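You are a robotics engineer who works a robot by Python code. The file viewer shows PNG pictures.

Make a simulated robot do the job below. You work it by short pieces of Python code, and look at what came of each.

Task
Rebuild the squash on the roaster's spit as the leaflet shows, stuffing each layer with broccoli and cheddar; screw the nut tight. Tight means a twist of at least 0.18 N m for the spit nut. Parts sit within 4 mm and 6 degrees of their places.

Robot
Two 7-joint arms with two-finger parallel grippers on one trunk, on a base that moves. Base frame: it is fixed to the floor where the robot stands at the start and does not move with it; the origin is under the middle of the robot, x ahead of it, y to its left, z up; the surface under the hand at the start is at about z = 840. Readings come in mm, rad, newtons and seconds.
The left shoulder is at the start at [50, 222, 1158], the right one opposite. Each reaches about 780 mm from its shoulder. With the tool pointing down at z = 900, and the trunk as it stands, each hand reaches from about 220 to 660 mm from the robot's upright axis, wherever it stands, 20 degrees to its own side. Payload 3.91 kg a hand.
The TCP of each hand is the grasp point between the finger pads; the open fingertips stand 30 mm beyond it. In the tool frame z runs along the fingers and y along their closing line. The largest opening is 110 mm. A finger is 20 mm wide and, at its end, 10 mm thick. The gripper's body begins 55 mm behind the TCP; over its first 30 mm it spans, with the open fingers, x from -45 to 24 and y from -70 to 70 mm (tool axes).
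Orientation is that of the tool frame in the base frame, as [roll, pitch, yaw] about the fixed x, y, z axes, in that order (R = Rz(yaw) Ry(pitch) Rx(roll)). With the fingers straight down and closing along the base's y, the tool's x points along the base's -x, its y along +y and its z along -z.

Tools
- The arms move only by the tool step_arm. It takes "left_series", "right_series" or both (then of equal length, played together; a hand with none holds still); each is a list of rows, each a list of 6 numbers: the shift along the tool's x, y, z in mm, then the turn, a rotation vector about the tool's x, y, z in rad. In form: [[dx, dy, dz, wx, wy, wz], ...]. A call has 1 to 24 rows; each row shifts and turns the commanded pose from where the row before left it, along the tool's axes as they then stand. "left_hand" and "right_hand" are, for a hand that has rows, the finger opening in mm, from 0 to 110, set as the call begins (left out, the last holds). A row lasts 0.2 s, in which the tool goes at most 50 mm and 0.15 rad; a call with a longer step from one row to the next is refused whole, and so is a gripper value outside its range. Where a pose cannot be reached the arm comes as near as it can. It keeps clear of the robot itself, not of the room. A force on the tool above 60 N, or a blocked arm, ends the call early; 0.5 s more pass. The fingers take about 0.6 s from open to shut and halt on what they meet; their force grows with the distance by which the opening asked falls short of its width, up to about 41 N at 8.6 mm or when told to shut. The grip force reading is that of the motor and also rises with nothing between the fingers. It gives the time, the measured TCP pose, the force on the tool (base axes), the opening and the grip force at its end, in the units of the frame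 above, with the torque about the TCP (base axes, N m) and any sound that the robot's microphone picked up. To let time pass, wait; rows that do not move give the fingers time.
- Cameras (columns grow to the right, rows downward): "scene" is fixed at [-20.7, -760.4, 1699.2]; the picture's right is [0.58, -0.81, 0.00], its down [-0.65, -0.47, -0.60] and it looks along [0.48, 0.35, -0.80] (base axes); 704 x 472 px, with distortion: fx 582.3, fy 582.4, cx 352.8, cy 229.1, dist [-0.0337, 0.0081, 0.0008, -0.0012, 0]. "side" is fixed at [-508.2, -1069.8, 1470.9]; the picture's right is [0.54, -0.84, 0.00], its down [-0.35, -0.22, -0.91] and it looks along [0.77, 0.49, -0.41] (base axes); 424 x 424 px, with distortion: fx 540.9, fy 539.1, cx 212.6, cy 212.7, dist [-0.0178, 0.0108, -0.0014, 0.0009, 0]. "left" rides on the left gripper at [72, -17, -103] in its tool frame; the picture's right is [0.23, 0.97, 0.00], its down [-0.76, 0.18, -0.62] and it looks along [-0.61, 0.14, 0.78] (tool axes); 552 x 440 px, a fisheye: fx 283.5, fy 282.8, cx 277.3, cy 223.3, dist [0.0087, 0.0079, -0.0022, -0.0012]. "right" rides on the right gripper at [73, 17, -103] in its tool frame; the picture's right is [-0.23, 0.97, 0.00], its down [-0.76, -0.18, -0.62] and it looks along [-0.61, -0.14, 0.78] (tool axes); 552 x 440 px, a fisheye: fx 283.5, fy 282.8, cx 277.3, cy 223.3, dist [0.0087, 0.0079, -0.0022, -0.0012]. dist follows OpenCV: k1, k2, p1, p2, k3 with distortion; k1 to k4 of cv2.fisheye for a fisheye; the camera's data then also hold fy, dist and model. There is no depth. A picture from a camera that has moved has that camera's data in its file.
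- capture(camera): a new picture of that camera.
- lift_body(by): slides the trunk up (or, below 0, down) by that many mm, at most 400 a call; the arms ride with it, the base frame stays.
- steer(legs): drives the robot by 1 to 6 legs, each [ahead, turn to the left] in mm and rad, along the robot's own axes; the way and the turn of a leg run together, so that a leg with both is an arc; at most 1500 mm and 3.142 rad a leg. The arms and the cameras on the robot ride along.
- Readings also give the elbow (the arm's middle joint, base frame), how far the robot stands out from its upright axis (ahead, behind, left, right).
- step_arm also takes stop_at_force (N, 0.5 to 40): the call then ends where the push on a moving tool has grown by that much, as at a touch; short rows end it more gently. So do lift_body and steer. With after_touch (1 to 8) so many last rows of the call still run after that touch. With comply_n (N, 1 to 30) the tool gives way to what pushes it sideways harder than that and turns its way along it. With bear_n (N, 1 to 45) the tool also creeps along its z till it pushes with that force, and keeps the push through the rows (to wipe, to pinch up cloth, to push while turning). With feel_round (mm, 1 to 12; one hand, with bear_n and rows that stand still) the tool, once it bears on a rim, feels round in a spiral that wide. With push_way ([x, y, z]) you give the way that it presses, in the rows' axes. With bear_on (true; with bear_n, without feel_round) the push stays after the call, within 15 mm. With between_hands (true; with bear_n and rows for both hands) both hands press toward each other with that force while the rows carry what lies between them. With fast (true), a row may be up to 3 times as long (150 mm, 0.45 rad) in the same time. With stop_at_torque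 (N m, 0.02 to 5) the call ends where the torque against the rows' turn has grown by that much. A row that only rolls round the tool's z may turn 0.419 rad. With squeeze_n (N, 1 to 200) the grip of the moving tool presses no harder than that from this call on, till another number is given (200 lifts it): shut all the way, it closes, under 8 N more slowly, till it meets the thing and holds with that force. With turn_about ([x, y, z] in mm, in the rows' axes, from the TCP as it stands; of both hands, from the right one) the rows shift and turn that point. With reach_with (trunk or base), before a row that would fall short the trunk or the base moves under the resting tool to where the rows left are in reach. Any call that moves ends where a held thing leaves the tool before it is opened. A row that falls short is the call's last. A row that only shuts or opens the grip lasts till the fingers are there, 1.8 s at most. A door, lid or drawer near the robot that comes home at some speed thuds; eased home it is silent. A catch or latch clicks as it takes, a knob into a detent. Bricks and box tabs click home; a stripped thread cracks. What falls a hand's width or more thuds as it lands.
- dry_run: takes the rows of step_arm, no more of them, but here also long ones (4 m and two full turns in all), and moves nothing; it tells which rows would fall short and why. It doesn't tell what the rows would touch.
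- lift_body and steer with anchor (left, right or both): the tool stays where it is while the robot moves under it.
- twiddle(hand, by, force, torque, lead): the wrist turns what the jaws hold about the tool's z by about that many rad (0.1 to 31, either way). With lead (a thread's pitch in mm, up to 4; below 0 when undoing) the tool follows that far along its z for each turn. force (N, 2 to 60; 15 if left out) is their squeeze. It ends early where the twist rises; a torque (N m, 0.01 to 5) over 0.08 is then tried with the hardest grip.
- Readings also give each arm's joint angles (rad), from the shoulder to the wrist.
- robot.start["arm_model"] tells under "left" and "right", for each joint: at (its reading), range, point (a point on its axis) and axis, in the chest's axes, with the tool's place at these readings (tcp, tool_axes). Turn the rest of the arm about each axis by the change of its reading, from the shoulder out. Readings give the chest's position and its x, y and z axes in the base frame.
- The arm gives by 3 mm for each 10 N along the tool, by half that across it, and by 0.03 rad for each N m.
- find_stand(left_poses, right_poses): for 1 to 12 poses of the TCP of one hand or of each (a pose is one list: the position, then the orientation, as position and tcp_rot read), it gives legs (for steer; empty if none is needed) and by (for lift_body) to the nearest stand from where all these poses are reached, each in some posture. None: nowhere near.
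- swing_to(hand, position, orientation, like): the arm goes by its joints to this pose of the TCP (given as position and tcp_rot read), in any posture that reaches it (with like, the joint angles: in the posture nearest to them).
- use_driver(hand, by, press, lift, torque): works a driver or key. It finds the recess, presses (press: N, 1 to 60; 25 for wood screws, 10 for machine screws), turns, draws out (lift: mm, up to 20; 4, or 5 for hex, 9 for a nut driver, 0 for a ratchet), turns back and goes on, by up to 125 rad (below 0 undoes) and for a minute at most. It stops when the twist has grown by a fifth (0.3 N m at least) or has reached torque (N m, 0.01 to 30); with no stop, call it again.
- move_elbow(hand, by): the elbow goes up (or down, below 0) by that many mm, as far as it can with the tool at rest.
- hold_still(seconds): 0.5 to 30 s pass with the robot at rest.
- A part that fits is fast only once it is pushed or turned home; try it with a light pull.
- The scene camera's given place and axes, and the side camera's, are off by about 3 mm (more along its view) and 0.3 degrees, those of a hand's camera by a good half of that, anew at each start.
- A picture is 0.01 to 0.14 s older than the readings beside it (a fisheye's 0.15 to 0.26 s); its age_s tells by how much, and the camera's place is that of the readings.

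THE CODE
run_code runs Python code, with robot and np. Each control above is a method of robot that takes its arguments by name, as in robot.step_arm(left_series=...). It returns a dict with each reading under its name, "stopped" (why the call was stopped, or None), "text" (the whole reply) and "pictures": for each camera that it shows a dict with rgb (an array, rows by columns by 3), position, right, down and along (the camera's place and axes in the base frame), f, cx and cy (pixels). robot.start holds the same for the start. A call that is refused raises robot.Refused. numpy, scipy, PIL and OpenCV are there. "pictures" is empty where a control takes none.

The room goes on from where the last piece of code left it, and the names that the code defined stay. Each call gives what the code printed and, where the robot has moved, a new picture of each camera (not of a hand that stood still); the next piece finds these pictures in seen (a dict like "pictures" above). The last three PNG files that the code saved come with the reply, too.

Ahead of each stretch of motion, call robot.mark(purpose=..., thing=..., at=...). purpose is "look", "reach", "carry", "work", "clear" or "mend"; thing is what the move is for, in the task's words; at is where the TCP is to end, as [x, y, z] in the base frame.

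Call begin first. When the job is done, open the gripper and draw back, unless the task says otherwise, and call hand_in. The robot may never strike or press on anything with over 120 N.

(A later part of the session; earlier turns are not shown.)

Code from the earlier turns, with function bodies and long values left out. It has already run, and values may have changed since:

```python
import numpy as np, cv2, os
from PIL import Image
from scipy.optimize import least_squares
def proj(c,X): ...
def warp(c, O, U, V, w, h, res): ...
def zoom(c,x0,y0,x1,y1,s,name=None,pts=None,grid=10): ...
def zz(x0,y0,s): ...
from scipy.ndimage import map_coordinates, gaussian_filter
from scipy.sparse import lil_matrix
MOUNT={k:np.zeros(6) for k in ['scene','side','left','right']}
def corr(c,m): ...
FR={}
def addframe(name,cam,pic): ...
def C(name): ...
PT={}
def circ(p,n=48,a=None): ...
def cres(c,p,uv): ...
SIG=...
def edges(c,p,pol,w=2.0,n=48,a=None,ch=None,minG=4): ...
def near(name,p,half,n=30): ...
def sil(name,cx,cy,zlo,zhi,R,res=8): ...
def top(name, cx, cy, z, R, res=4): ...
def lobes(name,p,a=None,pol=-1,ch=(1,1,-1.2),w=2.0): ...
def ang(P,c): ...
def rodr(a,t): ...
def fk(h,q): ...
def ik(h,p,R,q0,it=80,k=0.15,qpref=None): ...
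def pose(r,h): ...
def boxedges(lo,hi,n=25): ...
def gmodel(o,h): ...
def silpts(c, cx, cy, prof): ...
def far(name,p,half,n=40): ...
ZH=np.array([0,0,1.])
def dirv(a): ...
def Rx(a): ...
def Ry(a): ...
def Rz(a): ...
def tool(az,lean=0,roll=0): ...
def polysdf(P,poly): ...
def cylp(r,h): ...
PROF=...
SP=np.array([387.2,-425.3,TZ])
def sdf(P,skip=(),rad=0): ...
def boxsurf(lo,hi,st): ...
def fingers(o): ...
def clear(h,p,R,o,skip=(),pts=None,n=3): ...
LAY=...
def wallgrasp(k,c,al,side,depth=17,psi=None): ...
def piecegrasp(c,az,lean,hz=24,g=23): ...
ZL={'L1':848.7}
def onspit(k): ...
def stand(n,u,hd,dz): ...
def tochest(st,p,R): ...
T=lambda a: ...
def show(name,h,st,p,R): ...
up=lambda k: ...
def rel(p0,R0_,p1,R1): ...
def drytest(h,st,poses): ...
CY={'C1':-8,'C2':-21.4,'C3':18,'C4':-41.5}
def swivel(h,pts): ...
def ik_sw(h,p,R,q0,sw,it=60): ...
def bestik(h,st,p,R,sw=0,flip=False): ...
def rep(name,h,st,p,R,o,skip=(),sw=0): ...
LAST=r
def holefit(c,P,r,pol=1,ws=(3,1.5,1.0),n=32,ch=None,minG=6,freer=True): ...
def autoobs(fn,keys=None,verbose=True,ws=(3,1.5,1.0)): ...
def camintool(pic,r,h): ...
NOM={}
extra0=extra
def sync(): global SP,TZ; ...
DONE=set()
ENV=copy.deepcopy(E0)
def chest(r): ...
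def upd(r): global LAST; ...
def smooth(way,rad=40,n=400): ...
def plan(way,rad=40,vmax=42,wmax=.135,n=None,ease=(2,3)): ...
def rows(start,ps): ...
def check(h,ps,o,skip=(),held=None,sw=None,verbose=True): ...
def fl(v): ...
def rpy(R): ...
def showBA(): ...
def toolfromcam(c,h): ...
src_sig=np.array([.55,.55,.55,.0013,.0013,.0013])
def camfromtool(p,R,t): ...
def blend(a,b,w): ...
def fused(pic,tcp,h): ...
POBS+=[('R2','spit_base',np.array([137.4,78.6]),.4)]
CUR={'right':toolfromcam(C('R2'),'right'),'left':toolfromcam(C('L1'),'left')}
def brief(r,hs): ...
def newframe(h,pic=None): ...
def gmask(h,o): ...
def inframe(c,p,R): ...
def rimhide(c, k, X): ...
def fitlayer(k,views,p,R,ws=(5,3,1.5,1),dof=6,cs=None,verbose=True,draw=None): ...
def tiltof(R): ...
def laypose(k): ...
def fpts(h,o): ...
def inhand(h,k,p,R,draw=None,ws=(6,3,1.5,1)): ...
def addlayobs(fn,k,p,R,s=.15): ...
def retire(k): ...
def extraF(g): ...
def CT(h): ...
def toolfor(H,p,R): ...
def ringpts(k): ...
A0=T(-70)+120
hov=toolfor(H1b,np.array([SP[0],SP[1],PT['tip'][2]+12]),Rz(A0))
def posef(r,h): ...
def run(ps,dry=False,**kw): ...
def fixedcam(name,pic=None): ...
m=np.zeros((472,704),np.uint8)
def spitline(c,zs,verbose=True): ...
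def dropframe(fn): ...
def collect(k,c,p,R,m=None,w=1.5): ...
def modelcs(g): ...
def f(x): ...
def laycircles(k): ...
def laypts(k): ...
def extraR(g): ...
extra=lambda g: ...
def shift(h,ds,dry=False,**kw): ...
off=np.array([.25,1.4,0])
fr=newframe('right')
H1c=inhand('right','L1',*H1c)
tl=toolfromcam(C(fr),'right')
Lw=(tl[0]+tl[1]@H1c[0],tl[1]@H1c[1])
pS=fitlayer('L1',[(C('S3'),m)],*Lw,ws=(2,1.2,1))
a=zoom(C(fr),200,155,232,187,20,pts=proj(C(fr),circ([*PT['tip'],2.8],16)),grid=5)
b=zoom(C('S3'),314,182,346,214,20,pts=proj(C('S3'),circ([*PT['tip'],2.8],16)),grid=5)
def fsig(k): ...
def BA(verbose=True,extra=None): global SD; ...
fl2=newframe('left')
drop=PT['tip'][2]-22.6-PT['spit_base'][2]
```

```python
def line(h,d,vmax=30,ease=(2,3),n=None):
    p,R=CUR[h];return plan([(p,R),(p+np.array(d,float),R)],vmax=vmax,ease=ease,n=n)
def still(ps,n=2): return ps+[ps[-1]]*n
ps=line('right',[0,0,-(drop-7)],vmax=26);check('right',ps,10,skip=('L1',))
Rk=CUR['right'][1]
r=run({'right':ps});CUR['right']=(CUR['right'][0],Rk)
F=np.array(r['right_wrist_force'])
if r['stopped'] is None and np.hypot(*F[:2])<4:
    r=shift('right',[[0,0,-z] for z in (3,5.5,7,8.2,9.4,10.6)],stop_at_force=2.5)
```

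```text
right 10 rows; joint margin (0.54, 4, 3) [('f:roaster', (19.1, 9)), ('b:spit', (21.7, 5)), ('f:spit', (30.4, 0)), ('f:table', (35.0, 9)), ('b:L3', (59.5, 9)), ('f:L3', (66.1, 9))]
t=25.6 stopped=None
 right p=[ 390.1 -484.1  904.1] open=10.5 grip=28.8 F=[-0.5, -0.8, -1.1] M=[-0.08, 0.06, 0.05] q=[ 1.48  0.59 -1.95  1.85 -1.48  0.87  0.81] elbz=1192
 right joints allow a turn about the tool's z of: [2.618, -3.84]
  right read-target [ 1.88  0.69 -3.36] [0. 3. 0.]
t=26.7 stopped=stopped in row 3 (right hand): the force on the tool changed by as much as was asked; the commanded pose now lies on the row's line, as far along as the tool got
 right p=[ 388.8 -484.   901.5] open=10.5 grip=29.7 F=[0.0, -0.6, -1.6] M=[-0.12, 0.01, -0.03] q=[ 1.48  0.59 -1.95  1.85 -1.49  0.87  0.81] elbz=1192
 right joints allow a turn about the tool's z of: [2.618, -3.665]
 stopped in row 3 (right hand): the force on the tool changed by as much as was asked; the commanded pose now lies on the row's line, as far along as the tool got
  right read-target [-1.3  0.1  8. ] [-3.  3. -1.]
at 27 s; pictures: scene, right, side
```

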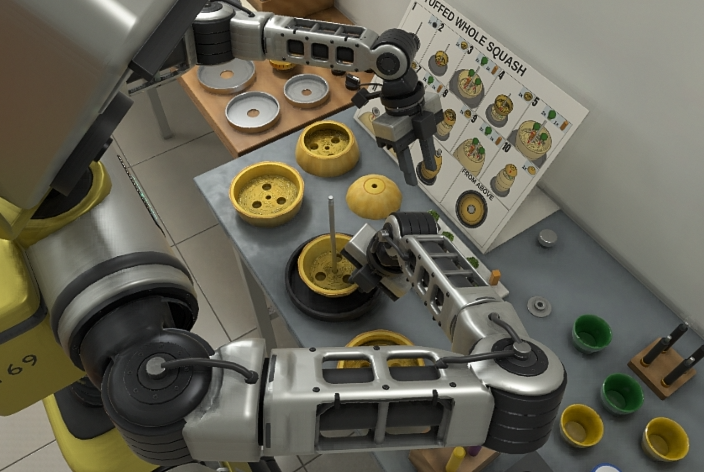

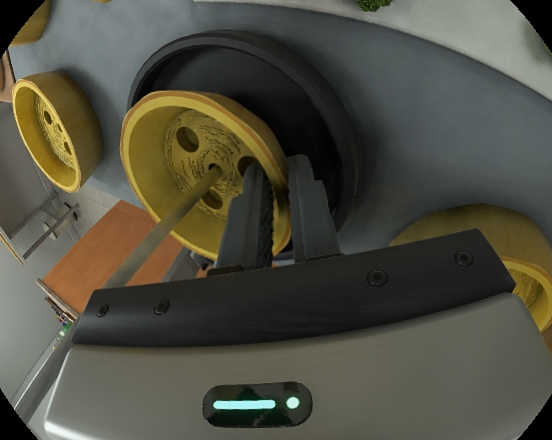

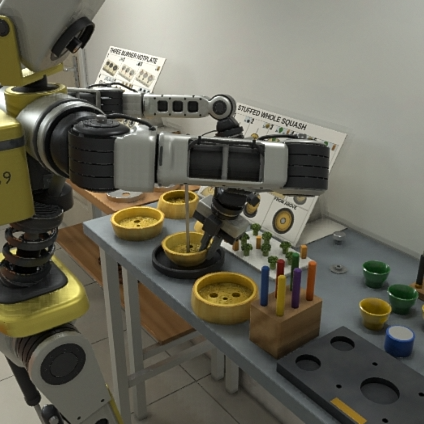

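```python
fr=newframe('right');autoobs(fr,['L2rim','L2c','L2p0','L2p1','L2p2']);BA(extra=extra,verbose=False)
H1c=inhand('right','L1',*H1c);tl=toolfromcam(C(fr),'right');Lw=(tl[0]+tl[1]@H1c[0],tl[1]@H1c[1]);print(Lw[0]-PT['spit_base'],tiltof(Lw[1]),FR[fr]['dp'])
cs_=fixedcam('scene');m=np.zeros((472,704),np.uint8);m[:,341:]=1;m[:264,328:]=1
pS=fitlayer('L1',[(cs_,m)],*Lw,ws=(2,1.2,1),dof=[2],draw='a.png');print(pS[0]-PT['spit_base'])
print(spitline(cs_,[900,940,980,1020,1040]));print(LAST['chest position'])
```

```text
Rf15 [('L2rim', [-0.0, 0.1]), ('L2p0', [-0.0, 0.2])]
fit L1 n [60, 23, 40, 28, 15] med 0.1 inl 0.93
[1.73 0.63 0.75] (array([0.23, 0.57]), 29.1) [ 0.03 -0.02 -0.03  0.   -0.    0.  ]
fit L1 n [48, 27, 40] med 0.1 inl 0.97
[ 1.73  0.63 -0.24]
(array([ 0.64, -0.77,  0.  ]), [(900, np.float64(1.45), np.float64(9.9), 3), (940, np.float64(0.95), np.float64(6.1), 10), (980, np.float64(-0.15), np.float64(7.3), 24), (1020, np.float64(-0.1), np.float64(7.4), 29), (1040, np.float64(0.1), np.float64(8.0), 24)])
[66.9, -304.6, 1221.8]
at 27 s; pictures: a.png
```

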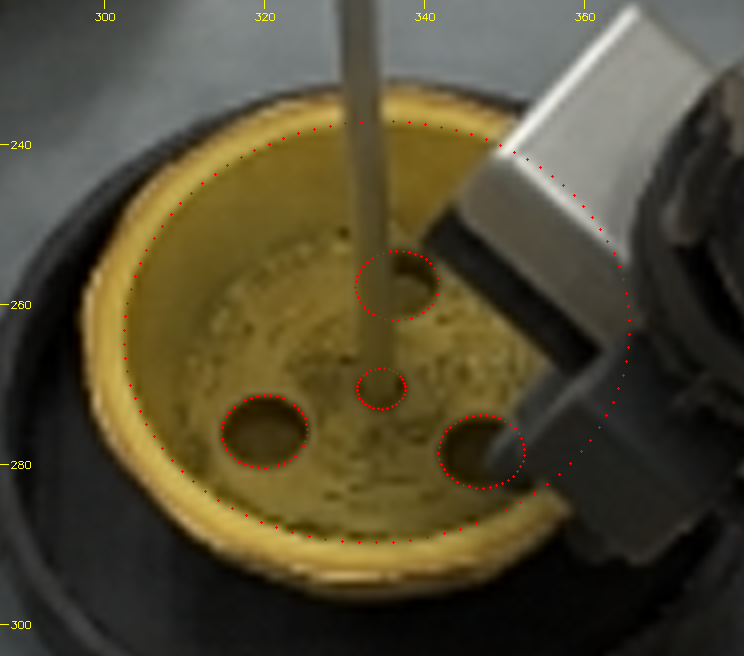

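```python
from scipy.spatial import ConvexHull
def hull2(c,V):
    uv=proj(c,V);hl=ConvexHull(uv);return uv[hl.vertices],hl.equations
def hdist(c,V,e):
    eq=hull2(c,V)[1];return (e@eq[:,:2].T+eq[:,2]).max(1)
def siledges(c,V,g,w,mask=None,step=1.0,minG=6):
    Pn,_=hull2(c,V);Q=np.roll(Pn,-1,0);L=np.linalg.norm(Q-Pn,axis=1);cum=np.r_[0,np.cumsum(L)];out=[];s=np.arange(-w-.5,w+.51,.1)
    for t in np.arange(0,cum[-1],step):
        i=min(np.searchsorted(cum,t,side='right')-1,len(L)-1);d=(Q[i]-Pn[i])/L[i];u=t-cum[i]
        if L[i]>4 and (u<1 or u>L[i]-1): continue
        q=Pn[i]+d*u;nn=np.array([d[1],-d[0]]);pts=q+s[:,None]*nn
        if pts.min()<6 or pts[:,0].max()>g.shape[1]-7 or pts[:,1].max()>g.shape[0]-7: continue
        if mask is not None and mask[int(round(q[1])),int(round(q[0]))]: continue
        x0,y0=np.floor(pts.min(0)).astype(int)-5;x1,y1=np.ceil(pts.max(0)).astype(int)+6
        v=map_coordinates(g[y0:y1,x0:x1],[pts[:,1]-y0,pts[:,0]-x0],order=3,mode='nearest');dd=v[:-10]-v[10:];j=np.argmax(dd)
        if 0<j<len(dd)-1 and dd[j]>minG: out.append(q+s[j+5]*nn)
    return np.array(out).reshape(-1,2)
DIM={'cs':11.,'ch':31.,'sr':6.5,'bz':847.}
def boxV(s=None,h=None):
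    s=DIM['cs']/2 if s is None else s/2;h=DIM['ch'] if h is None else h
    return np.array([[x,y,z] for x in(-s,s) for y in(-s,s) for z in(0,h)])
def stemV(r=None): 
    r=DIM['sr'] if r is None else r;return np.vstack([circ([0,0,0,r],28),circ([0,0,16,r],28)])
headV=np.vstack([circ([0,0,z,r],16) for z,r in((13,8),(18,13.5),(25,14),(32,8))])
def paint(m,c,V):
    if ((V-c['position'])@c['along']).min()>10: cv2.fillConvexPoly(m,hull2(c,V)[0].round().astype(np.int32),1)
def chan(c,t):
    im=gaussian_filter(c['rgb'].astype(float),(.5,.5,0))
    return im@np.array({'C':(1,0,-1),'B':(0,.3,-1),'C2':(1.5,-1.5,0),'B2':(-1,1,0)}[t])
PIECE={k:np.array([*ENV[k][1][:2]+[.3,.8],CY.get(k,0)]) for k in ENV if k[0] in 'BC'}
def pieceV(k,x,bz=None,dims=None):
    V=(boxV(*(dims or ())) if k[0]=='C' else stemV(*(dims or ())));return V@Rz(x[2]).T+[x[0],x[1],DIM['bz'] if bz is None else bz]
def piecemask(k,fn,c,others):
    F=FR.get(fn,{});m=gmask(F['cam'],F.get('open',110)+1.5) if F.get('cam') in NOM else np.zeros(c['rgb'].shape[:2],np.uint8)
    d0=np.linalg.norm(PIECE[k][:2]-c['position'][:2])
    for o in others:
        b=np.array([*PIECE[o][:2],DIM['bz']])
        if o[0]=='B': paint(m,c,headV+b)
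        if o!=k and (o[0]==k[0] or np.linalg.norm(b[:2]-c['position'][:2])<d0): paint(m,c,pieceV(o,PIECE[o]))
    return m
def fitpiece(k,fns,free=(),ws=(2.5,1.5,1),others=None,verbose=True):
    others=[o for o in PIECE if o not in DONE or o==k] if others is None else others
    x=np.r_[PIECE[k],DIM['bz'],(DIM['cs'],DIM['ch']) if k[0]=='C' else (DIM['sr'],0)];fi=[0,1]+([2] if k[0]=='C' else [])+list(free)
    VV=lambda x:pieceV(k,x,x[3],(x[4],x[5]) if k[0]=='C' else (x[4],))
    vs=[(fn,C(fn)) for fn in fns];vs=[(fn,c,chan(c,k[0]),piecemask(k,fn,c,others)) for fn,c in vs if (VV(x)[0]-c['position'])@c['along']>20]
    for w in ws:
        E=[(fn,c,siledges(c,VV(x),g,w,m)) for fn,c,g,m in vs];E=[e for e in E if len(e[2])>3]
        def f(y):
            z=x.copy();z[fi]=y;return np.concatenate([hdist(c,VV(z),e) for fn,c,e in E])
        s=least_squares(f,x[fi],loss='cauchy',f_scale=.3,diff_step=None,x_scale=1.);x[fi]=s.x
    if verbose:print(k,x,[(fn,len(e),round(float(np.median(np.abs(hdist(c,VV(x),e)))),2)) for fn,c,e in E])
    return x
FNS=['Lf14','L1','S0','D0','R1','R2','Rf8','R0']
for k in ['C1','C2','C3']: fitpiece(k,FNS,free=(3,4,5))
for k in ['B1','B2','B8','B5']: fitpiece(k,FNS,free=(3,4))
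```

```text
C1 [ 510.   -458.22  -14.75  848.47   10.72   30.6 ] [('Lf14', 77, 0.11), ('L1', 29, 0.11), ('S0', 30, 0.15), ('D0', 28, 0.27), ('R1', 31, 0.1), ('R2', 37, 0.11), ('Rf8', 7, 0.71), ('R0', 37, 0.19)]
C2 [ 483.52 -498.24  -29.21  848.72   10.82   30.1 ] [('Lf14', 77, 0.1), ('L1', 28, 0.2), ('S0', 31, 0.1), ('D0', 27, 0.2), ('R1', 32, 0.1), ('R2', 32, 0.1), ('Rf8', 22, 0.15), ('R0', 38, 0.1)]
C3 [ 520.15 -540.79   28.32  848.37   10.53   30.8 ] [('Lf14', 58, 0.12), ('L1', 27, 0.11), ('S0', 31, 0.06), ('D0', 21, 0.09), ('R1', 31, 0.08), ('Rf8', 39, 0.1), ('R0', 36, 0.11)]
B1 [ 580.97 -499.97    0.    847.82    6.8     0.  ] [('Lf14', 25, 0.13), ('S0', 7, 0.09), ('D0', 7, 0.02), ('R1', 9, 0.11), ('R0', 10, 0.14)]
B2 [ 555.21 -545.68    0.    848.33    7.21    0.  ] [('Lf14', 23, 0.11), ('L1', 5, 0.16), ('S0', 11, 0.11), ('D0', 4, 0.26), ('Rf8', 8, 0.57), ('R0', 12, 0.17)]
B8 [ 519.93 -500.47    0.    848.42    7.05    0.  ] [('Lf14', 25, 0.11), ('S0', 8, 0.1), ('R1', 10, 0.11), ('R0', 4, 0.49)]
B5 [ 452.56 -613.87    0.    848.06    7.08    0.  ] [('Lf14', 23, 0.09), ('S0', 9, 0.2), ('D0', 14, 0.24), ('R2', 13, 0.21), ('Rf8', 35, 0.09)]
at 27 s; pictures: none, as the robot has not moved
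```

```python
DIM.update(cs=10.8,ch=30.4,sr=7.05,bz=848.3)
for rep_ in range(2):
    for k in PIECE:
        x=fitpiece(k,FNS+['Rf10'] if k in('B5','B7') else FNS,verbose=rep_==1);PIECE[k]=x[:3].copy();ENV[k][1][:]=[x[0],x[1],DIM['bz']]
c=C('Lf14');pts=np.vstack([proj(c,pieceV(k,PIECE[k])) for k in PIECE])
zoom(c,140,30,340,240,5.5,'a.png',pts=pts)
c=C('Rf8');pts=np.vstack([proj(c,pieceV(k,PIECE[k])) for k in PIECE])
zoom(c,0,0,130,150,7,'b.png',pts=pts)
Image.fromarray(np.hstack([sil('Lf14',*PIECE[k][:2],830,900,20,10) for k in ['B1','B2','B5']]+[sil('Rf8',*PIECE['B5'][:2],830,900,20,10)])).save('c.png')
```

```text
B1 [ 581.08 -499.98    0.    848.3     7.05    0.  ] [('Lf14', 24, 0.08), ('L1', 6, 0.1), ('S0', 11, 0.11), ('D0', 10, 0.15), ('R1', 12, 0.1), ('R0', 12, 0.2)]
B2 [ 555.15 -545.71    0.    848.3     7.05    0.  ] [('Lf14', 26, 0.19), ('L1', 8, 0.21), ('S0', 11, 0.1), ('Rf8', 6, 0.55), ('R0', 14, 0.15)]
B3 [ 532.73 -606.87    0.    848.3     7.05    0.  ] [('Lf14', 8, 0.35), ('L1', 9, 0.2), ('S0', 11, 0.0), ('D0', 6, 0.0), ('Rf8', 16, 0.15)]
B4 [ 492.15 -638.95    0.    848.3     7.05    0.  ] [('L1', 9, 0.1), ('S0', 11, 0.1), ('D0', 10, 0.15), ('R2', 5, 0.31), ('Rf8', 41, 0.11)]
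B5 [ 452.57 -613.95    0.    848.3     7.05    0.  ] [('Lf14', 25, 0.1), ('L1', 5, 0.0), ('S0', 10, 0.2), ('D0', 14, 0.25), ('R2', 13, 0.2), ('Rf8', 37, 0.2)]
B6 [ 498.66 -571.4     0.    848.3     7.05    0.  ] [('Lf14', 16, 0.25), ('L1', 5, 0.1), ('S0', 11, 0.2), ('D0', 12, 0.1), ('R2', 7, 0.1), ('Rf8', 19, 0.2)]
B7 [ 475.79 -532.4     0.    848.3     7.05    0.  ] [('Lf14', 17, 0.21), ('S0', 11, 0.09), ('D0', 13, 0.2), ('R1', 12, 0.05), ('R2', 13, 0.1), ('Rf8', 21, 0.4), ('R0', 8, 0.15)]
B8 [ 519.88 -500.52    0.    848.3     7.05    0.  ] [('Lf14', 25, 0.09), ('S0', 11, 0.11), ('R1', 10, 0.1), ('R0', 6, 0.59)]
C1 [ 509.96 -458.29  -15.2   848.3    10.8    30.4 ] [('Lf14', 76, 0.11), ('L1', 29, 0.11), ('S0', 29, 0.2), ('D0', 28, 0.3), ('R1', 31, 0.2), ('R2', 37, 0.1), ('Rf8', 13, 0.6), ('R0', 37, 0.1)]
C2 [ 483.49 -498.3   -29.11  848.3    10.8    30.4 ] [('Lf14', 77, 0.1), ('L1', 28, 0.2), ('S0', 31, 0.1), ('D0', 27, 0.2), ('R1', 32, 0.1), ('R2', 29, 0.1), ('Rf8', 20, 0.1), ('R0', 38, 0.1)]
C3 [ 520.14 -540.94   26.26  848.3    10.8    30.4 ] [('Lf14', 55, 0.2), ('L1', 27, 0.1), ('S0', 31, 0.1), ('D0', 24, 0.15), ('R1', 31, 0.1), ('Rf8', 43, 0.2), ('R0', 36, 0.1)]
C4 [ 534.48 -652.25  -48.01  848.3    10.8    30.4 ] [('Lf14', 29, 0.2), ('S0', 33, 0.2), ('D0', 30, 0.19), ('Rf8', 72, 0.19)]
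at 27 s; pictures: a.png, b.png, c.png
```

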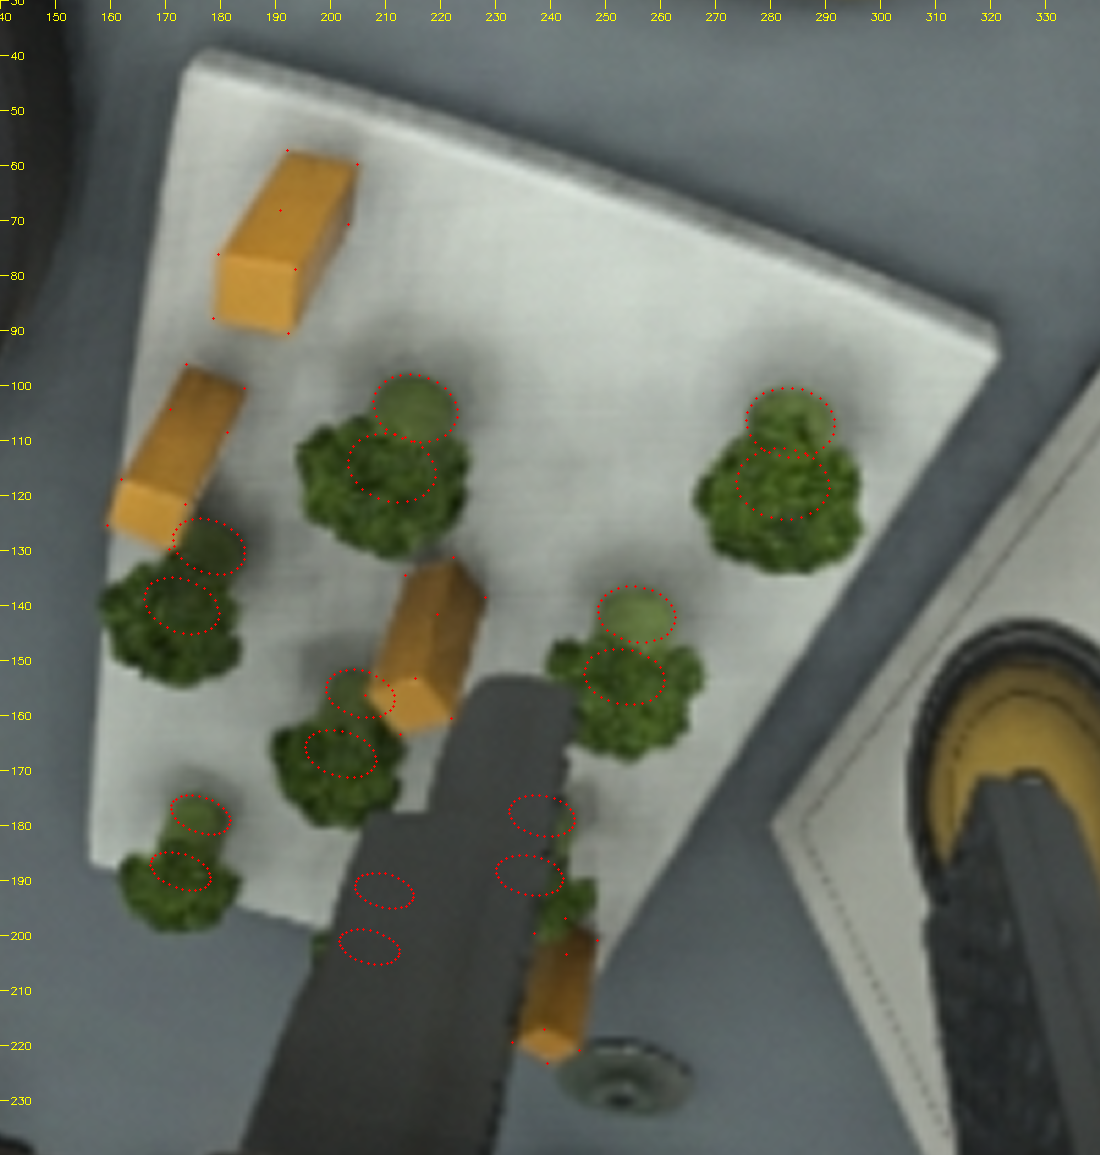

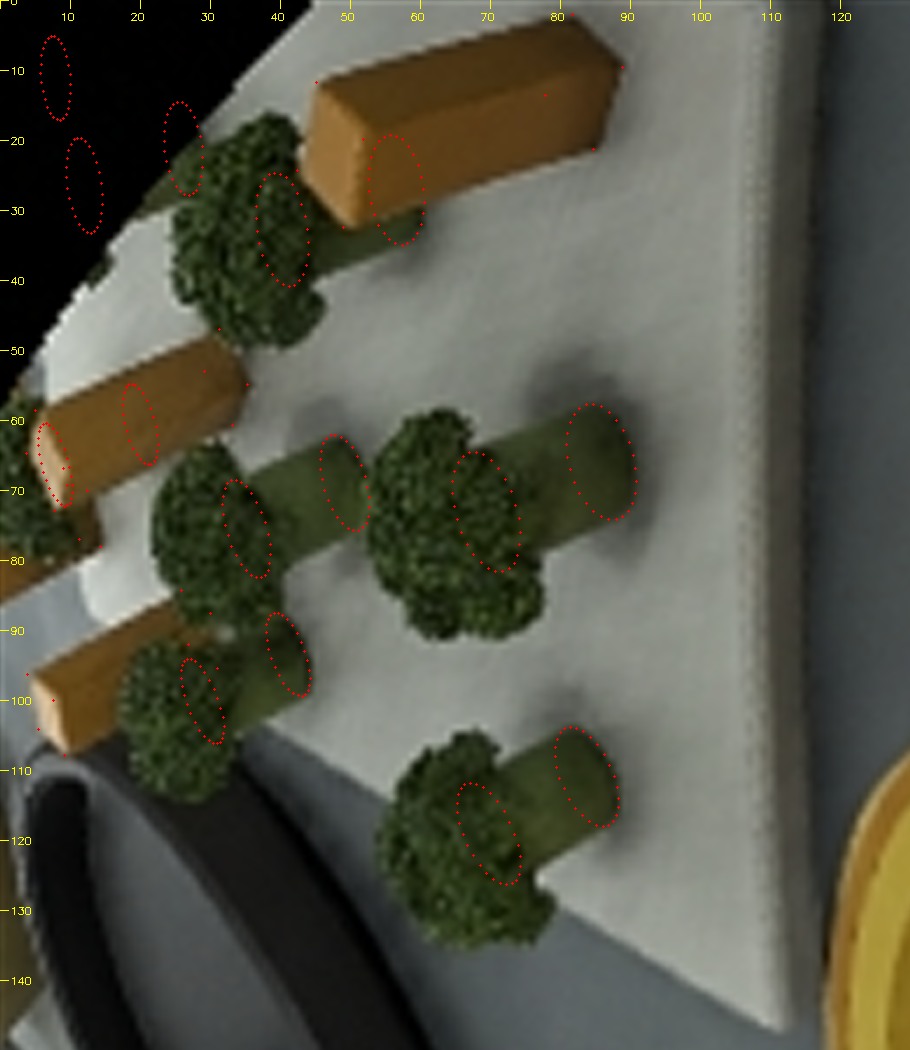

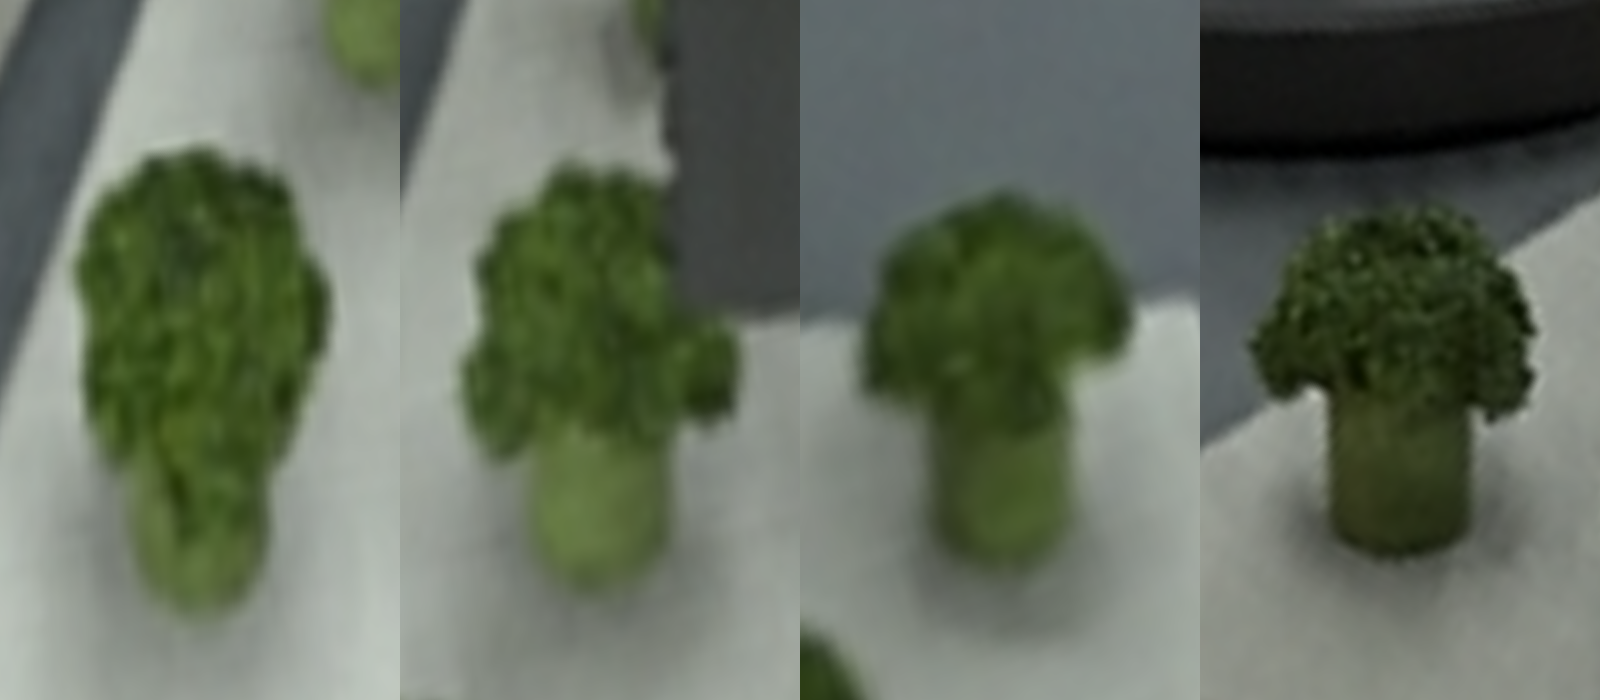

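```python
c=C('Rf8');P0=PT['L1p0'];a0=np.arctan2(*(P0[:2]-c['position'][:2])[::-1])
for d0 in (8,10,12):
    for w_ in (2,1):
        e=edges(c,[*P0[:2],P0[2]-d0,9.0],-1,w_,a=a0+np.linspace(-.6,.6,13),minG=4)
        if len(e)>3: d0=P0[2]-least_squares(lambda z:cres(c,[*P0[:2],z[0],9.0],e),[P0[2]-d0]).x[0]
    print(len(e),d0)
```

```text
13 9.751118932515283
13 9.757902038560587
0 12
at 27 s; pictures: none, as the robot has not moved
```

```python
PD=9.75
PROF['B']=[(-1,0),(7,0),(7,14),(13.4,19),(13.4,23),(8,30.5),(-1,30.5)];PROF['C']=cylp(7.6,30.4)
ZL['L1']=float(PT['spit_base'][2]);ENV['L1']=('L1',np.array([SP[0]+1,SP[1]+.5,ZL['L1']]))
GP={'B':dict(hz=21,g=24,xo=2.5),'C':dict(hz=24,g=23,xo=1.5)}
def pgrasp(t,c,az,lean=23):
    G=GP[t];R=tool(az,lean);return c+ZH*G['hz']-R@[G['xo'],0,G['g']],R
def back(g,d): return g[0]-g[1][:,2]*d,g[1]
def both(wR,wL,radR=40,radL=40,padR=0,padL=0,vmax=42):
    n=max(len(plan(wR,radR,vmax))+padR,len(plan(wL,radL,vmax))+padL)
    return {'right':[wR[0]]*padR+plan(wR,radR,vmax,n=n-padR),'left':[wL[0]]*padL+plan(wL,radL,vmax,n=n-padL)}
CUR['right']=(tl[0],Rk);CUR['left']=toolfromcam(C('Lf14'),'left')
gL=pgrasp('B',ENV['B1'][1],T(100));gR_=pgrasp('B',ENV['B5'][1],T(-50))
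wR=[CUR['right'],back(CUR['right'],75),back(gR_,75)]
wL=[CUR['left'],back(gL,40),gL]
ps=both(wR,wL,radR=40,padR=2,vmax=32);ps={h:still(p) for h,p in ps.items()}
check('right',ps['right'],22);check('left',ps['left'],37)
if run(ps,dry=True):
    robot.mark(purpose='reach',thing='broccoli',at=fl(gL[0]))
    r=run(ps,right_hand=22,left_hand=37)
```

```text
right 18 rows; joint margin (0.6, 4, 4) [('f:L1', (5.2, 0)), ('f:roaster', (10.6, 0)), ('b:spit', (21.3, 0)), ('f:spit', (24.4, 0)), ('f:table', (26.4, 0)), ('f:B4', (51.1, 15))]
left 18 rows; joint margin (0.64, 2, 17) [('f:B1', (5.1, 13)), ('f:leaflet', (16.8, 15)), ('f:B8', (18.1, 14)), ('f:table', (22.3, 15)), ('f:B2', (22.6, 15)), ('b:leaflet', (32.2, 15))]
t=30.4 stopped=None
 right p=[ 463.4 -648.7  963.3] open=22.1 grip=0.1 F=[-0.4, -0.1, -0.5] M=[0.02, 0.01, 0.03] q=[ 1.61  0.61 -1.94  1.24 -1.    1.32  1.36] elbz=1225
 left p=[ 582.6 -491.8  892.4] open=37.1 grip=0.1 F=[-0.7, 0.0, -0.1] M=[-0.02, -0.03, -0.01] q=[ 1.18  0.23 -1.4   1.03  1.45 -1.12 -0.67] elbz=1110
 left_mean force: [-0.13, 0.03, -0.08]
 right_mean force: [-0.11, -0.03, -0.08]
 left joints allow a turn about the tool's z of: [2.269, -3.665]
 right joints allow a turn about the tool's z of: [1.92, -4.363]
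  right read-target [-2.01 -0.73  1.87] [ 3.  2. -6.]
  left read-target [1.09 1.01 0.09] [ 3. -1. -0.]
at 30 s; pictures: scene, right, left, side
```

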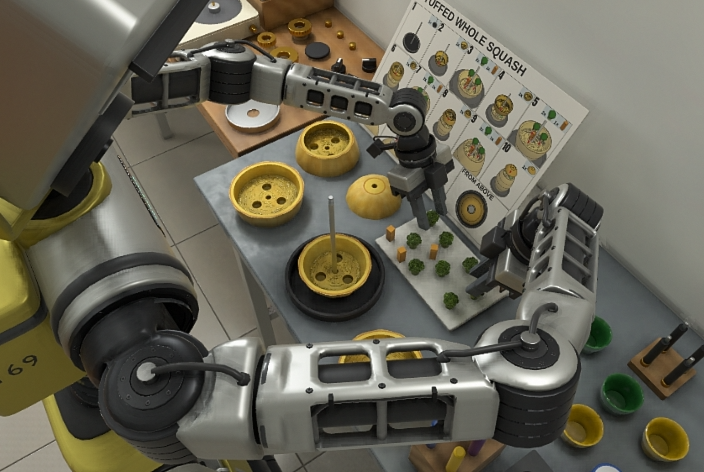

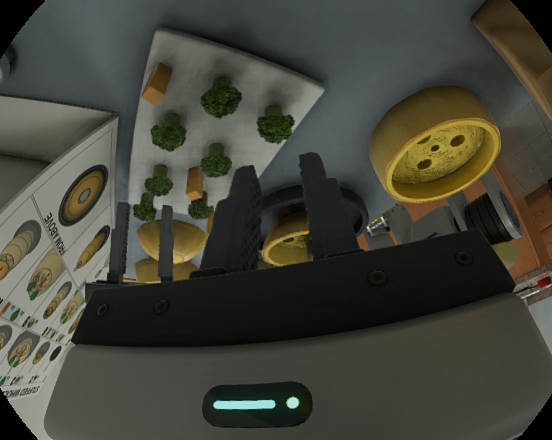

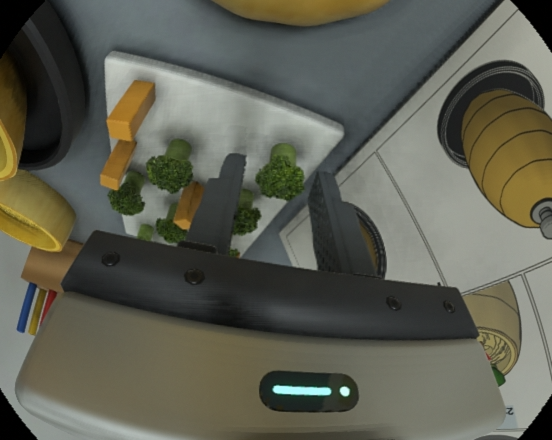

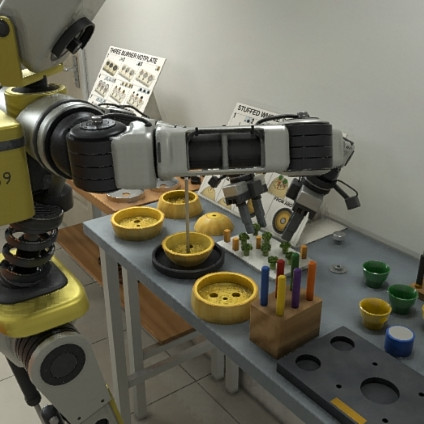

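```python
ZO={'B':0,'C':15}
for k in PIECE: PT['x'+k]=np.array([*PIECE[k][:2],DIM['bz']+ZO[k[0]]])
PT['bz']=np.array([0,0,DIM['bz']])
def pieceobs(fn,keys=None,ws=(3,1.5,1),verbose=True):
    c=C(fn);got=[];live=[o for o in PIECE if o not in DONE];gs={t:chan(c,t) for t in 'BC'}
    for k in keys or live:
        x=PIECE[k].copy();X0=np.array([*x[:2],DIM['bz']+ZO[k[0]]])
        if (X0-c['position'])@c['along']<30: continue
        m=piecemask(k,fn,c,live);ok=True
        for w in ws:
            e=siledges(c,pieceV(k,x),gs[k[0]],w,m)
            if len(e)<(10 if k[0]=='B' else 22): ok=False;break
            s=least_squares(lambda y:np.r_[hdist(c,pieceV(k,[*y,x[2]]),e),(y-PIECE[k][:2])*.02],x[:2],loss='cauchy',f_scale=.3);x[:2]=s.x
        if not ok: continue
        res=np.abs(s.fun[:-2]);X=np.array([*x[:2],X0[2]])
        # how well both picture directions are pinned
        Ju=np.array([proj(c,X+d)[0]-proj(c,X)[0] for d in np.eye(3)[:2]]).T;Jp=s.jac[:-2]@np.linalg.inv(Ju);lam=np.linalg.eigvalsh(Jp.T@Jp)[0]
        if np.mean(res<.4)>.72 and lam>1.5:
            POBS[:]=[o for o in POBS if not(o[0]==fn and o[1]=='x'+k)];uv=proj(c,X)[0];POBS.append((fn,'x'+k,uv,.13+.25/np.sqrt(lam)));got.append((k,(uv-proj(c,X0)[0]).round(1).tolist()))
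    if verbose:print(fn,got)
def extraP(g):
    ks=list(PIECE);b=g('p','bz')
    return [(np.array([(g('p','x'+k)[2]-ZO[k[0]]-b[2])/.15]),[('p','x'+k),('p','bz')]) for k in ks]+[(b[:2],[('p','bz')])]
extra=lambda g:extra0(g)+extraF(g)+extraR(g)+extraP(g)
def sync2():
    sync();DIM['bz']=float(PT['bz'][2])
    for k in PIECE:
        if k not in DONE: PIECE[k][:2]=PT['x'+k][:2];ENV[k][1][:]=[*PT['x'+k][:2],DIM['bz']]
for fn in FNS: pieceobs(fn,ws=(1.5,1),verbose=False)
fR=newframe('right',seen['right']);fL=newframe('left',seen['left'])
for fn in (fR,fL): autoobs(fn,['L3rim','L3c','L3p0','L3p1','L3p2']);pieceobs(fn)
BA(extra=extra);sync2()
for fn in (fR,fL): pieceobs(fn,ws=(1.5,1))
BA(extra=extra);sync2();print(DIM,PT['tip'],FR[fR]['dp'],FR[fL]['dp'],SD['f',fL])
CUR['left']=toolfromcam(C(fL),'left');CUR['right']=toolfromcam(C(fR),'right')
tl=CUR['left'];print('B1 in tool',tl[1].T@(ENV['B1'][1]+ZH*21-tl[0]))
cs_=fixedcam('scene',seen['scene']);m=np.zeros((472,704),np.uint8);cv2.line(m,(330,196),(334,268),1,7)
PL={};PL['L1']=fitlayer('L1',[(cs_,m),(fixedcam('side',seen['side']),None)],ENV['L1'][1],Rz(A0),ws=(2,1.2,1),dof=[0,1,2,5],draw='a.png');print(PL['L1'][0]-PT['spit_base'],tiltof(PL['L1'][1]))
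```

```text
Rf16 [('L3rim', [0.2, 0.2]), ('L3c', [0.1, 0.3]), ('L3p0', [0.2, 0.1]), ('L3p1', [0.2, 0.3])]
Rf16 [('B2', [0.1, 0.4]), ('B3', [-0.0, 0.8]), ('B4', [-0.2, 0.8]), ('B5', [-0.1, 0.6]), ('B6', [-0.1, 0.3]), ('B8', [0.4, 0.5]), ('C3', [-0.1, 0.4]), ('C4', [-0.2, 1.1])]
Lf17 []
Lf17 [('B1', [1.6, -0.5]), ('B2', [1.1, -0.3]), ('B5', [0.4, -0.3]), ('B7', [0.9, -0.4]), ('B8', [1.0, -0.6]), ('C2', [0.3, -0.3]), ('C3', [0.7, 0.0])]
rms 0.44 it 3
right [-0.67  0.24  3.24] [-1.03  1.94  0.55] sd [0.37 0.37 0.54] fo [0.08 0.98 0.01]
left [ 0.23  0.19 -1.25] [ 1.38  1.33 -0.33] sd [0.44 0.41 0.56] fo [-0.1   0.63 -0.04]
Rf16 [('B2', [-0.0, -0.0]), ('B3', [0.0, 0.1]), ('B4', [-0.0, 0.1]), ('B5', [-0.1, 0.0]), ('B6', [0.0, -0.1]), ('B8', [0.2, 0.1]), ('C3', [-0.2, -0.0]), ('C4', [0.1, 0.0])]
Lf17 [('B1', [0.1, -0.1]), ('B2', [0.0, 0.0]), ('B5', [-0.0, -0.1]), ('B7', [0.1, -0.1]), ('B8', [0.1, 0.1]), ('C2', [-0.2, 0.1]), ('C3', [-0.3, 0.2])]
rms 0.44 it 1
right [-0.67  0.24  3.23] [-1.04  1.92  0.54] sd [0.37 0.37 0.54] fo [0.08 0.99 0.01]
left [ 0.23  0.2  -1.26] [ 1.41  1.34 -0.35] sd [0.44 0.4  0.56] fo [-0.1   0.63 -0.04]
{'cs': 10.8, 'ch': 30.4, 'sr': 7.05, 'bz': 848.4448610318688} [ 388.11 -425.9  1061.16] [-0.08 -0.16 -0.08 -0.   -0.    0.  ] [-0.51  0.12  0.41 -0.   -0.   -0.  ] [0.37 0.37 0.4  0.   0.   0.  ]
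B1 in tool [ 2.37  0.76 24.05]
fit L1 n [91, 17, 17, 40, 40, 95, 30, 35] med 0.1 inl 0.95
[ 1.49  0.29 -0.14] (array([0., 0.]), 29.2)
at 30 s; pictures: a.png
```

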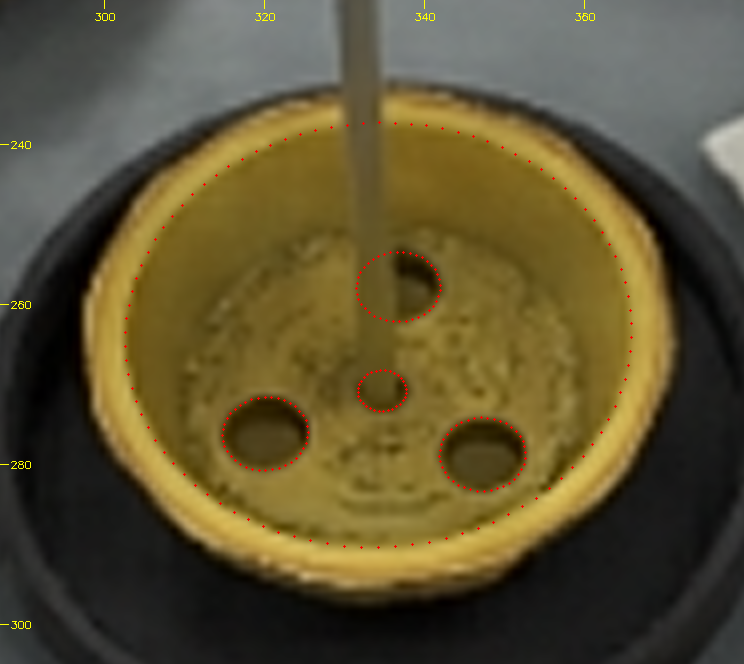

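```python
HELD={}
def grab(h,k,fn,sq=8):
    tl=toolfromcam(C(fn),h);b=ENV[k][1];Rw=Rz(PIECE[k][2])
    p=tl[1].T@(b-tl[0]);R=tl[1].T@Rw;G=GP[k[0]]
    gpt=p+R[:,2]*G['hz'];p=p-[0,gpt[1],0]
    if k[0]=='C':   # the pads square the stick
        z=R[:,2].copy();z[1]=0;z/=np.linalg.norm(z);R=np.c_[np.cross([0,-1,0],z),[0,-1,0],z];p=gpt*[1,0,1]-z*G['hz']
    r=upd(robot.step_arm(**{h+'_series':[[0]*6]*2,h+'_hand':0},squeeze_n=sq));brief(r,[h])
    DONE.add(k);HELD[h]=dict(k=k,p=p,R=R);ENV.pop(k)
def heldfit(h,pic=None,draw=None,bg='board',free=(0,1),ws=(2.5,1.5,1),apply=False):
    Hh=HELD[h];k=Hh['k'];pic=robot.capture(camera=h)['pictures'][h] if pic is None else pic;c=dict(CT(h),rgb=pic['rgb'])
    V0=(boxV() if k[0]=='C' else stemV())@Hh['R'].T+Hh['p'];m=gmask(h,LAST[h+'_opening']+1.5)
    if k[0]=='B': paint(m,c,headV@Hh['R'].T+Hh['p'])
    g=chan(c,k[0] if bg=='board' else k[0]+'2');x=np.zeros(2)
    B=np.array([[0,1,0],Hh['R'][:,2]]).T   # sideways, and along the piece's axis
    for w in ws:
        e=siledges(c,V0+B@x,g,w,m,minG=4)
        if len(e)<6: print('few edges');return None
        s=least_squares(lambda y:np.r_[hdist(c,V0+B@y,e),y*.02],x,loss='cauchy',f_scale=.3);x=s.x
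    print('held',k,'shift y, axis',x,'n',len(e),'med',np.median(np.abs(s.fun[:-2])).round(2))
    if draw:
        uv=proj(c,V0+B@x);mid_=uv.mean(0).astype(int);zoom(c,mid_[0]-50,mid_[1]-40,mid_[0]+50,mid_[1]+50,8,draw,pts=np.vstack([uv,e]))
    if apply: Hh['p']=Hh['p']+B@x
    return x
robot.mark(purpose='reach',thing='broccoli',at=fl(CUR['left'][0]))
grab('left','B1',fL);print(HELD['left']);heldfit('left',draw='a.png')
```

```text
t=31.8 stopped=None
 left p=[ 582.6 -491.8  892.4] open=24.7 grip=8.7 F=[0.5, 0.0, -0.1] M=[-0.01, -0.01, 0.03] q=[ 1.18  0.23 -1.4   1.03  1.45 -1.12 -0.67] elbz=1110
 left_mean force: [-0.22, 0.21, 0.05]
 right_mean force: [0.09, 0.13, 0.11]
 left joints allow a turn about the tool's z of: [2.269, -3.665]
{'k': 'B1', 'p': array([10.51,  0.  , 43.41]), 'R': array([[ 0.17,  0.91, -0.39],
       [ 0.98, -0.19, -0.  ],
       [-0.07, -0.38, -0.92]])}
held B1 shift y, axis [0.12 0.35] n 50 med 0.2
at 32 s; pictures: scene, left, side, a.png
```

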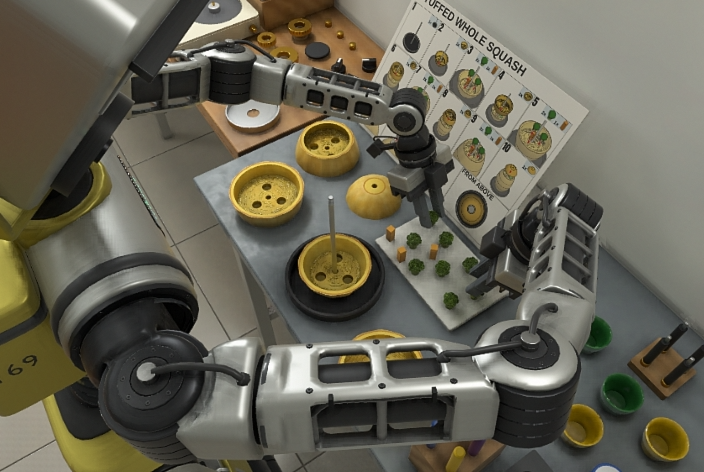

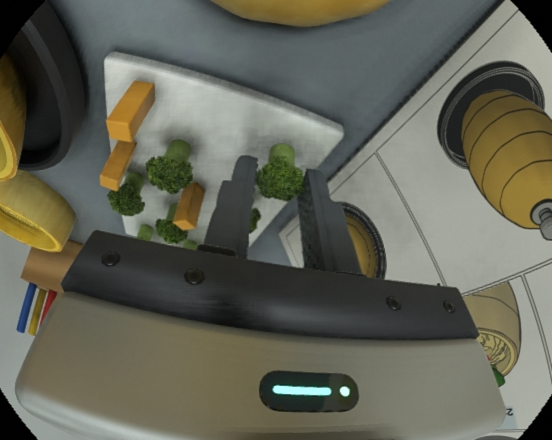

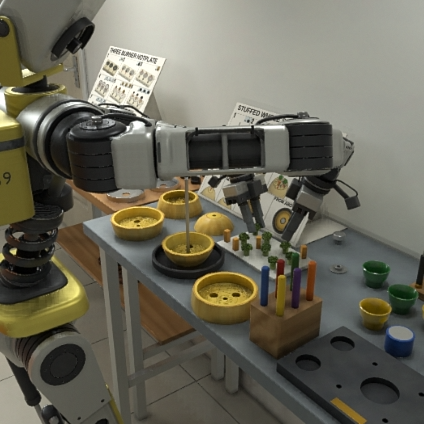

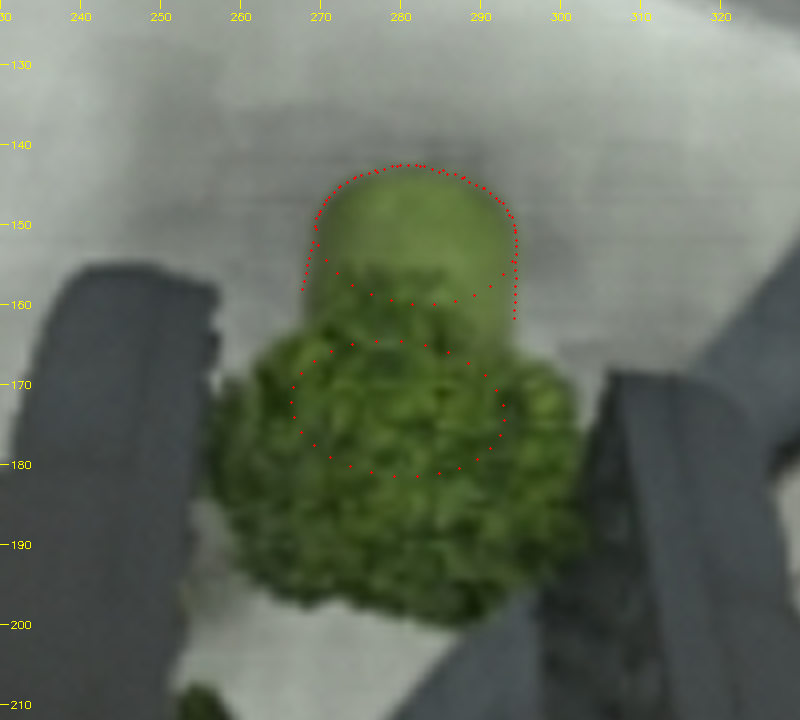

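```python
def pocket(k,i):
    p,R=PL[k];return p+R@np.array([*(dirv(120*i)[:2]*26.55),LAY[k]['fl']])
def pocketaz(k,i): return tiltof(PL[k][1])[1]+120*i
def placepose(h,base,az):
    """tool pose with the held piece upright, its base at base, camera side at az"""
    Hh=HELD[h];z=Hh['R'][:,2];x=np.array([1.,0,0])-z*z[0];x/=np.linalg.norm(x);Rl=np.c_[x,np.cross(z,x),z]
    R=Rz(az)@Rl.T;return base-R@Hh['p'],R
def heldpts(h):
    Hh=HELD[h];return ringpts(Hh['k'][0])@Hh['R'].T+Hh['p']
def lift(g,dz): return g[0]+ZH*dz,g[1]
ENV['L1']=('L1',PL['L1'][0].copy())
az=pocketaz('L1',0);hv=placepose('left',pocket('L1',0)+ZH*7,az)
top_=lift(hv,36)
wL=[CUR['left'],lift(CUR['left'],62),(top_[0]+dirv(az)*10+ZH*6,top_[1]),top_,hv]
wL=[CUR['left'],lift(CUR['left'],62),lift(hv,42),hv]
gR_=pgrasp('B',ENV['B5'][1],T(-50));wR=[CUR['right'],back(gR_,35),gR_]
ps=both(wR,wL,radL=[30,28],vmax=32);ps={h:still(p) for h,p in ps.items()}
check('left',ps['left'],25,held=heldpts('left'));check('right',ps['right'],37)
if run(ps,dry=True):
    robot.mark(purpose='carry',thing='broccoli',at=fl(lift(hv,-7-PD)[0]))
    r=run(ps,right_hand=37)
```

```text
left 14 rows; joint margin (0.6, 6, 8) [('h:L1', (7.1, 11)), ('h:spit', (10.8, 10)), ('f:L1', (10.8, 11)), ('b:spit', (11.1, 10)), ('f:spit', (14.7, 9)), ('h:table', (19.9, 0))]
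right 14 rows; joint margin (0.62, 3, 0) [('f:B5', (5.1, 9)), ('f:B4', (13.2, 8)), ('f:B6', (17.6, 11)), ('f:table', (22.3, 11)), ('f:B3', (33.1, 11)), ('f:B7', (45.4, 11))]
t=34.8 stopped=None
 right p=[ 456.  -618.4  891.6] open=37.5 grip=0.1 F=[0.1, 0.0, 0.6] M=[0.0, -0.01, 0.0] q=[ 1.48  0.55 -1.97  1.24 -1.06  1.16  1.38] elbz=1191
 left p=[ 419.3 -408.7  915.9] open=24.7 grip=9.5 F=[-0.5, -0.8, 0.3] M=[0.02, 0.01, -0.02] q=[ 1.16  0.51 -1.48  1.73  1.55 -1.32 -1.1 ] elbz=1116
 left_mean force: [0.3, -0.08, 0.11]
 right_mean force: [-0.13, -0.03, 0.02]
 left joints allow a turn about the tool's z of: [1.745, -4.014]
 right joints allow a turn about the tool's z of: [1.92, -4.363]
  right read-target [ 0.01  1.46 -0.96] [-2. -1.  0.]
  left read-target [ 0.53 -0.13  0.99] [ 1. -3.  3.]
at 35 s; pictures: scene, right, left, side
```

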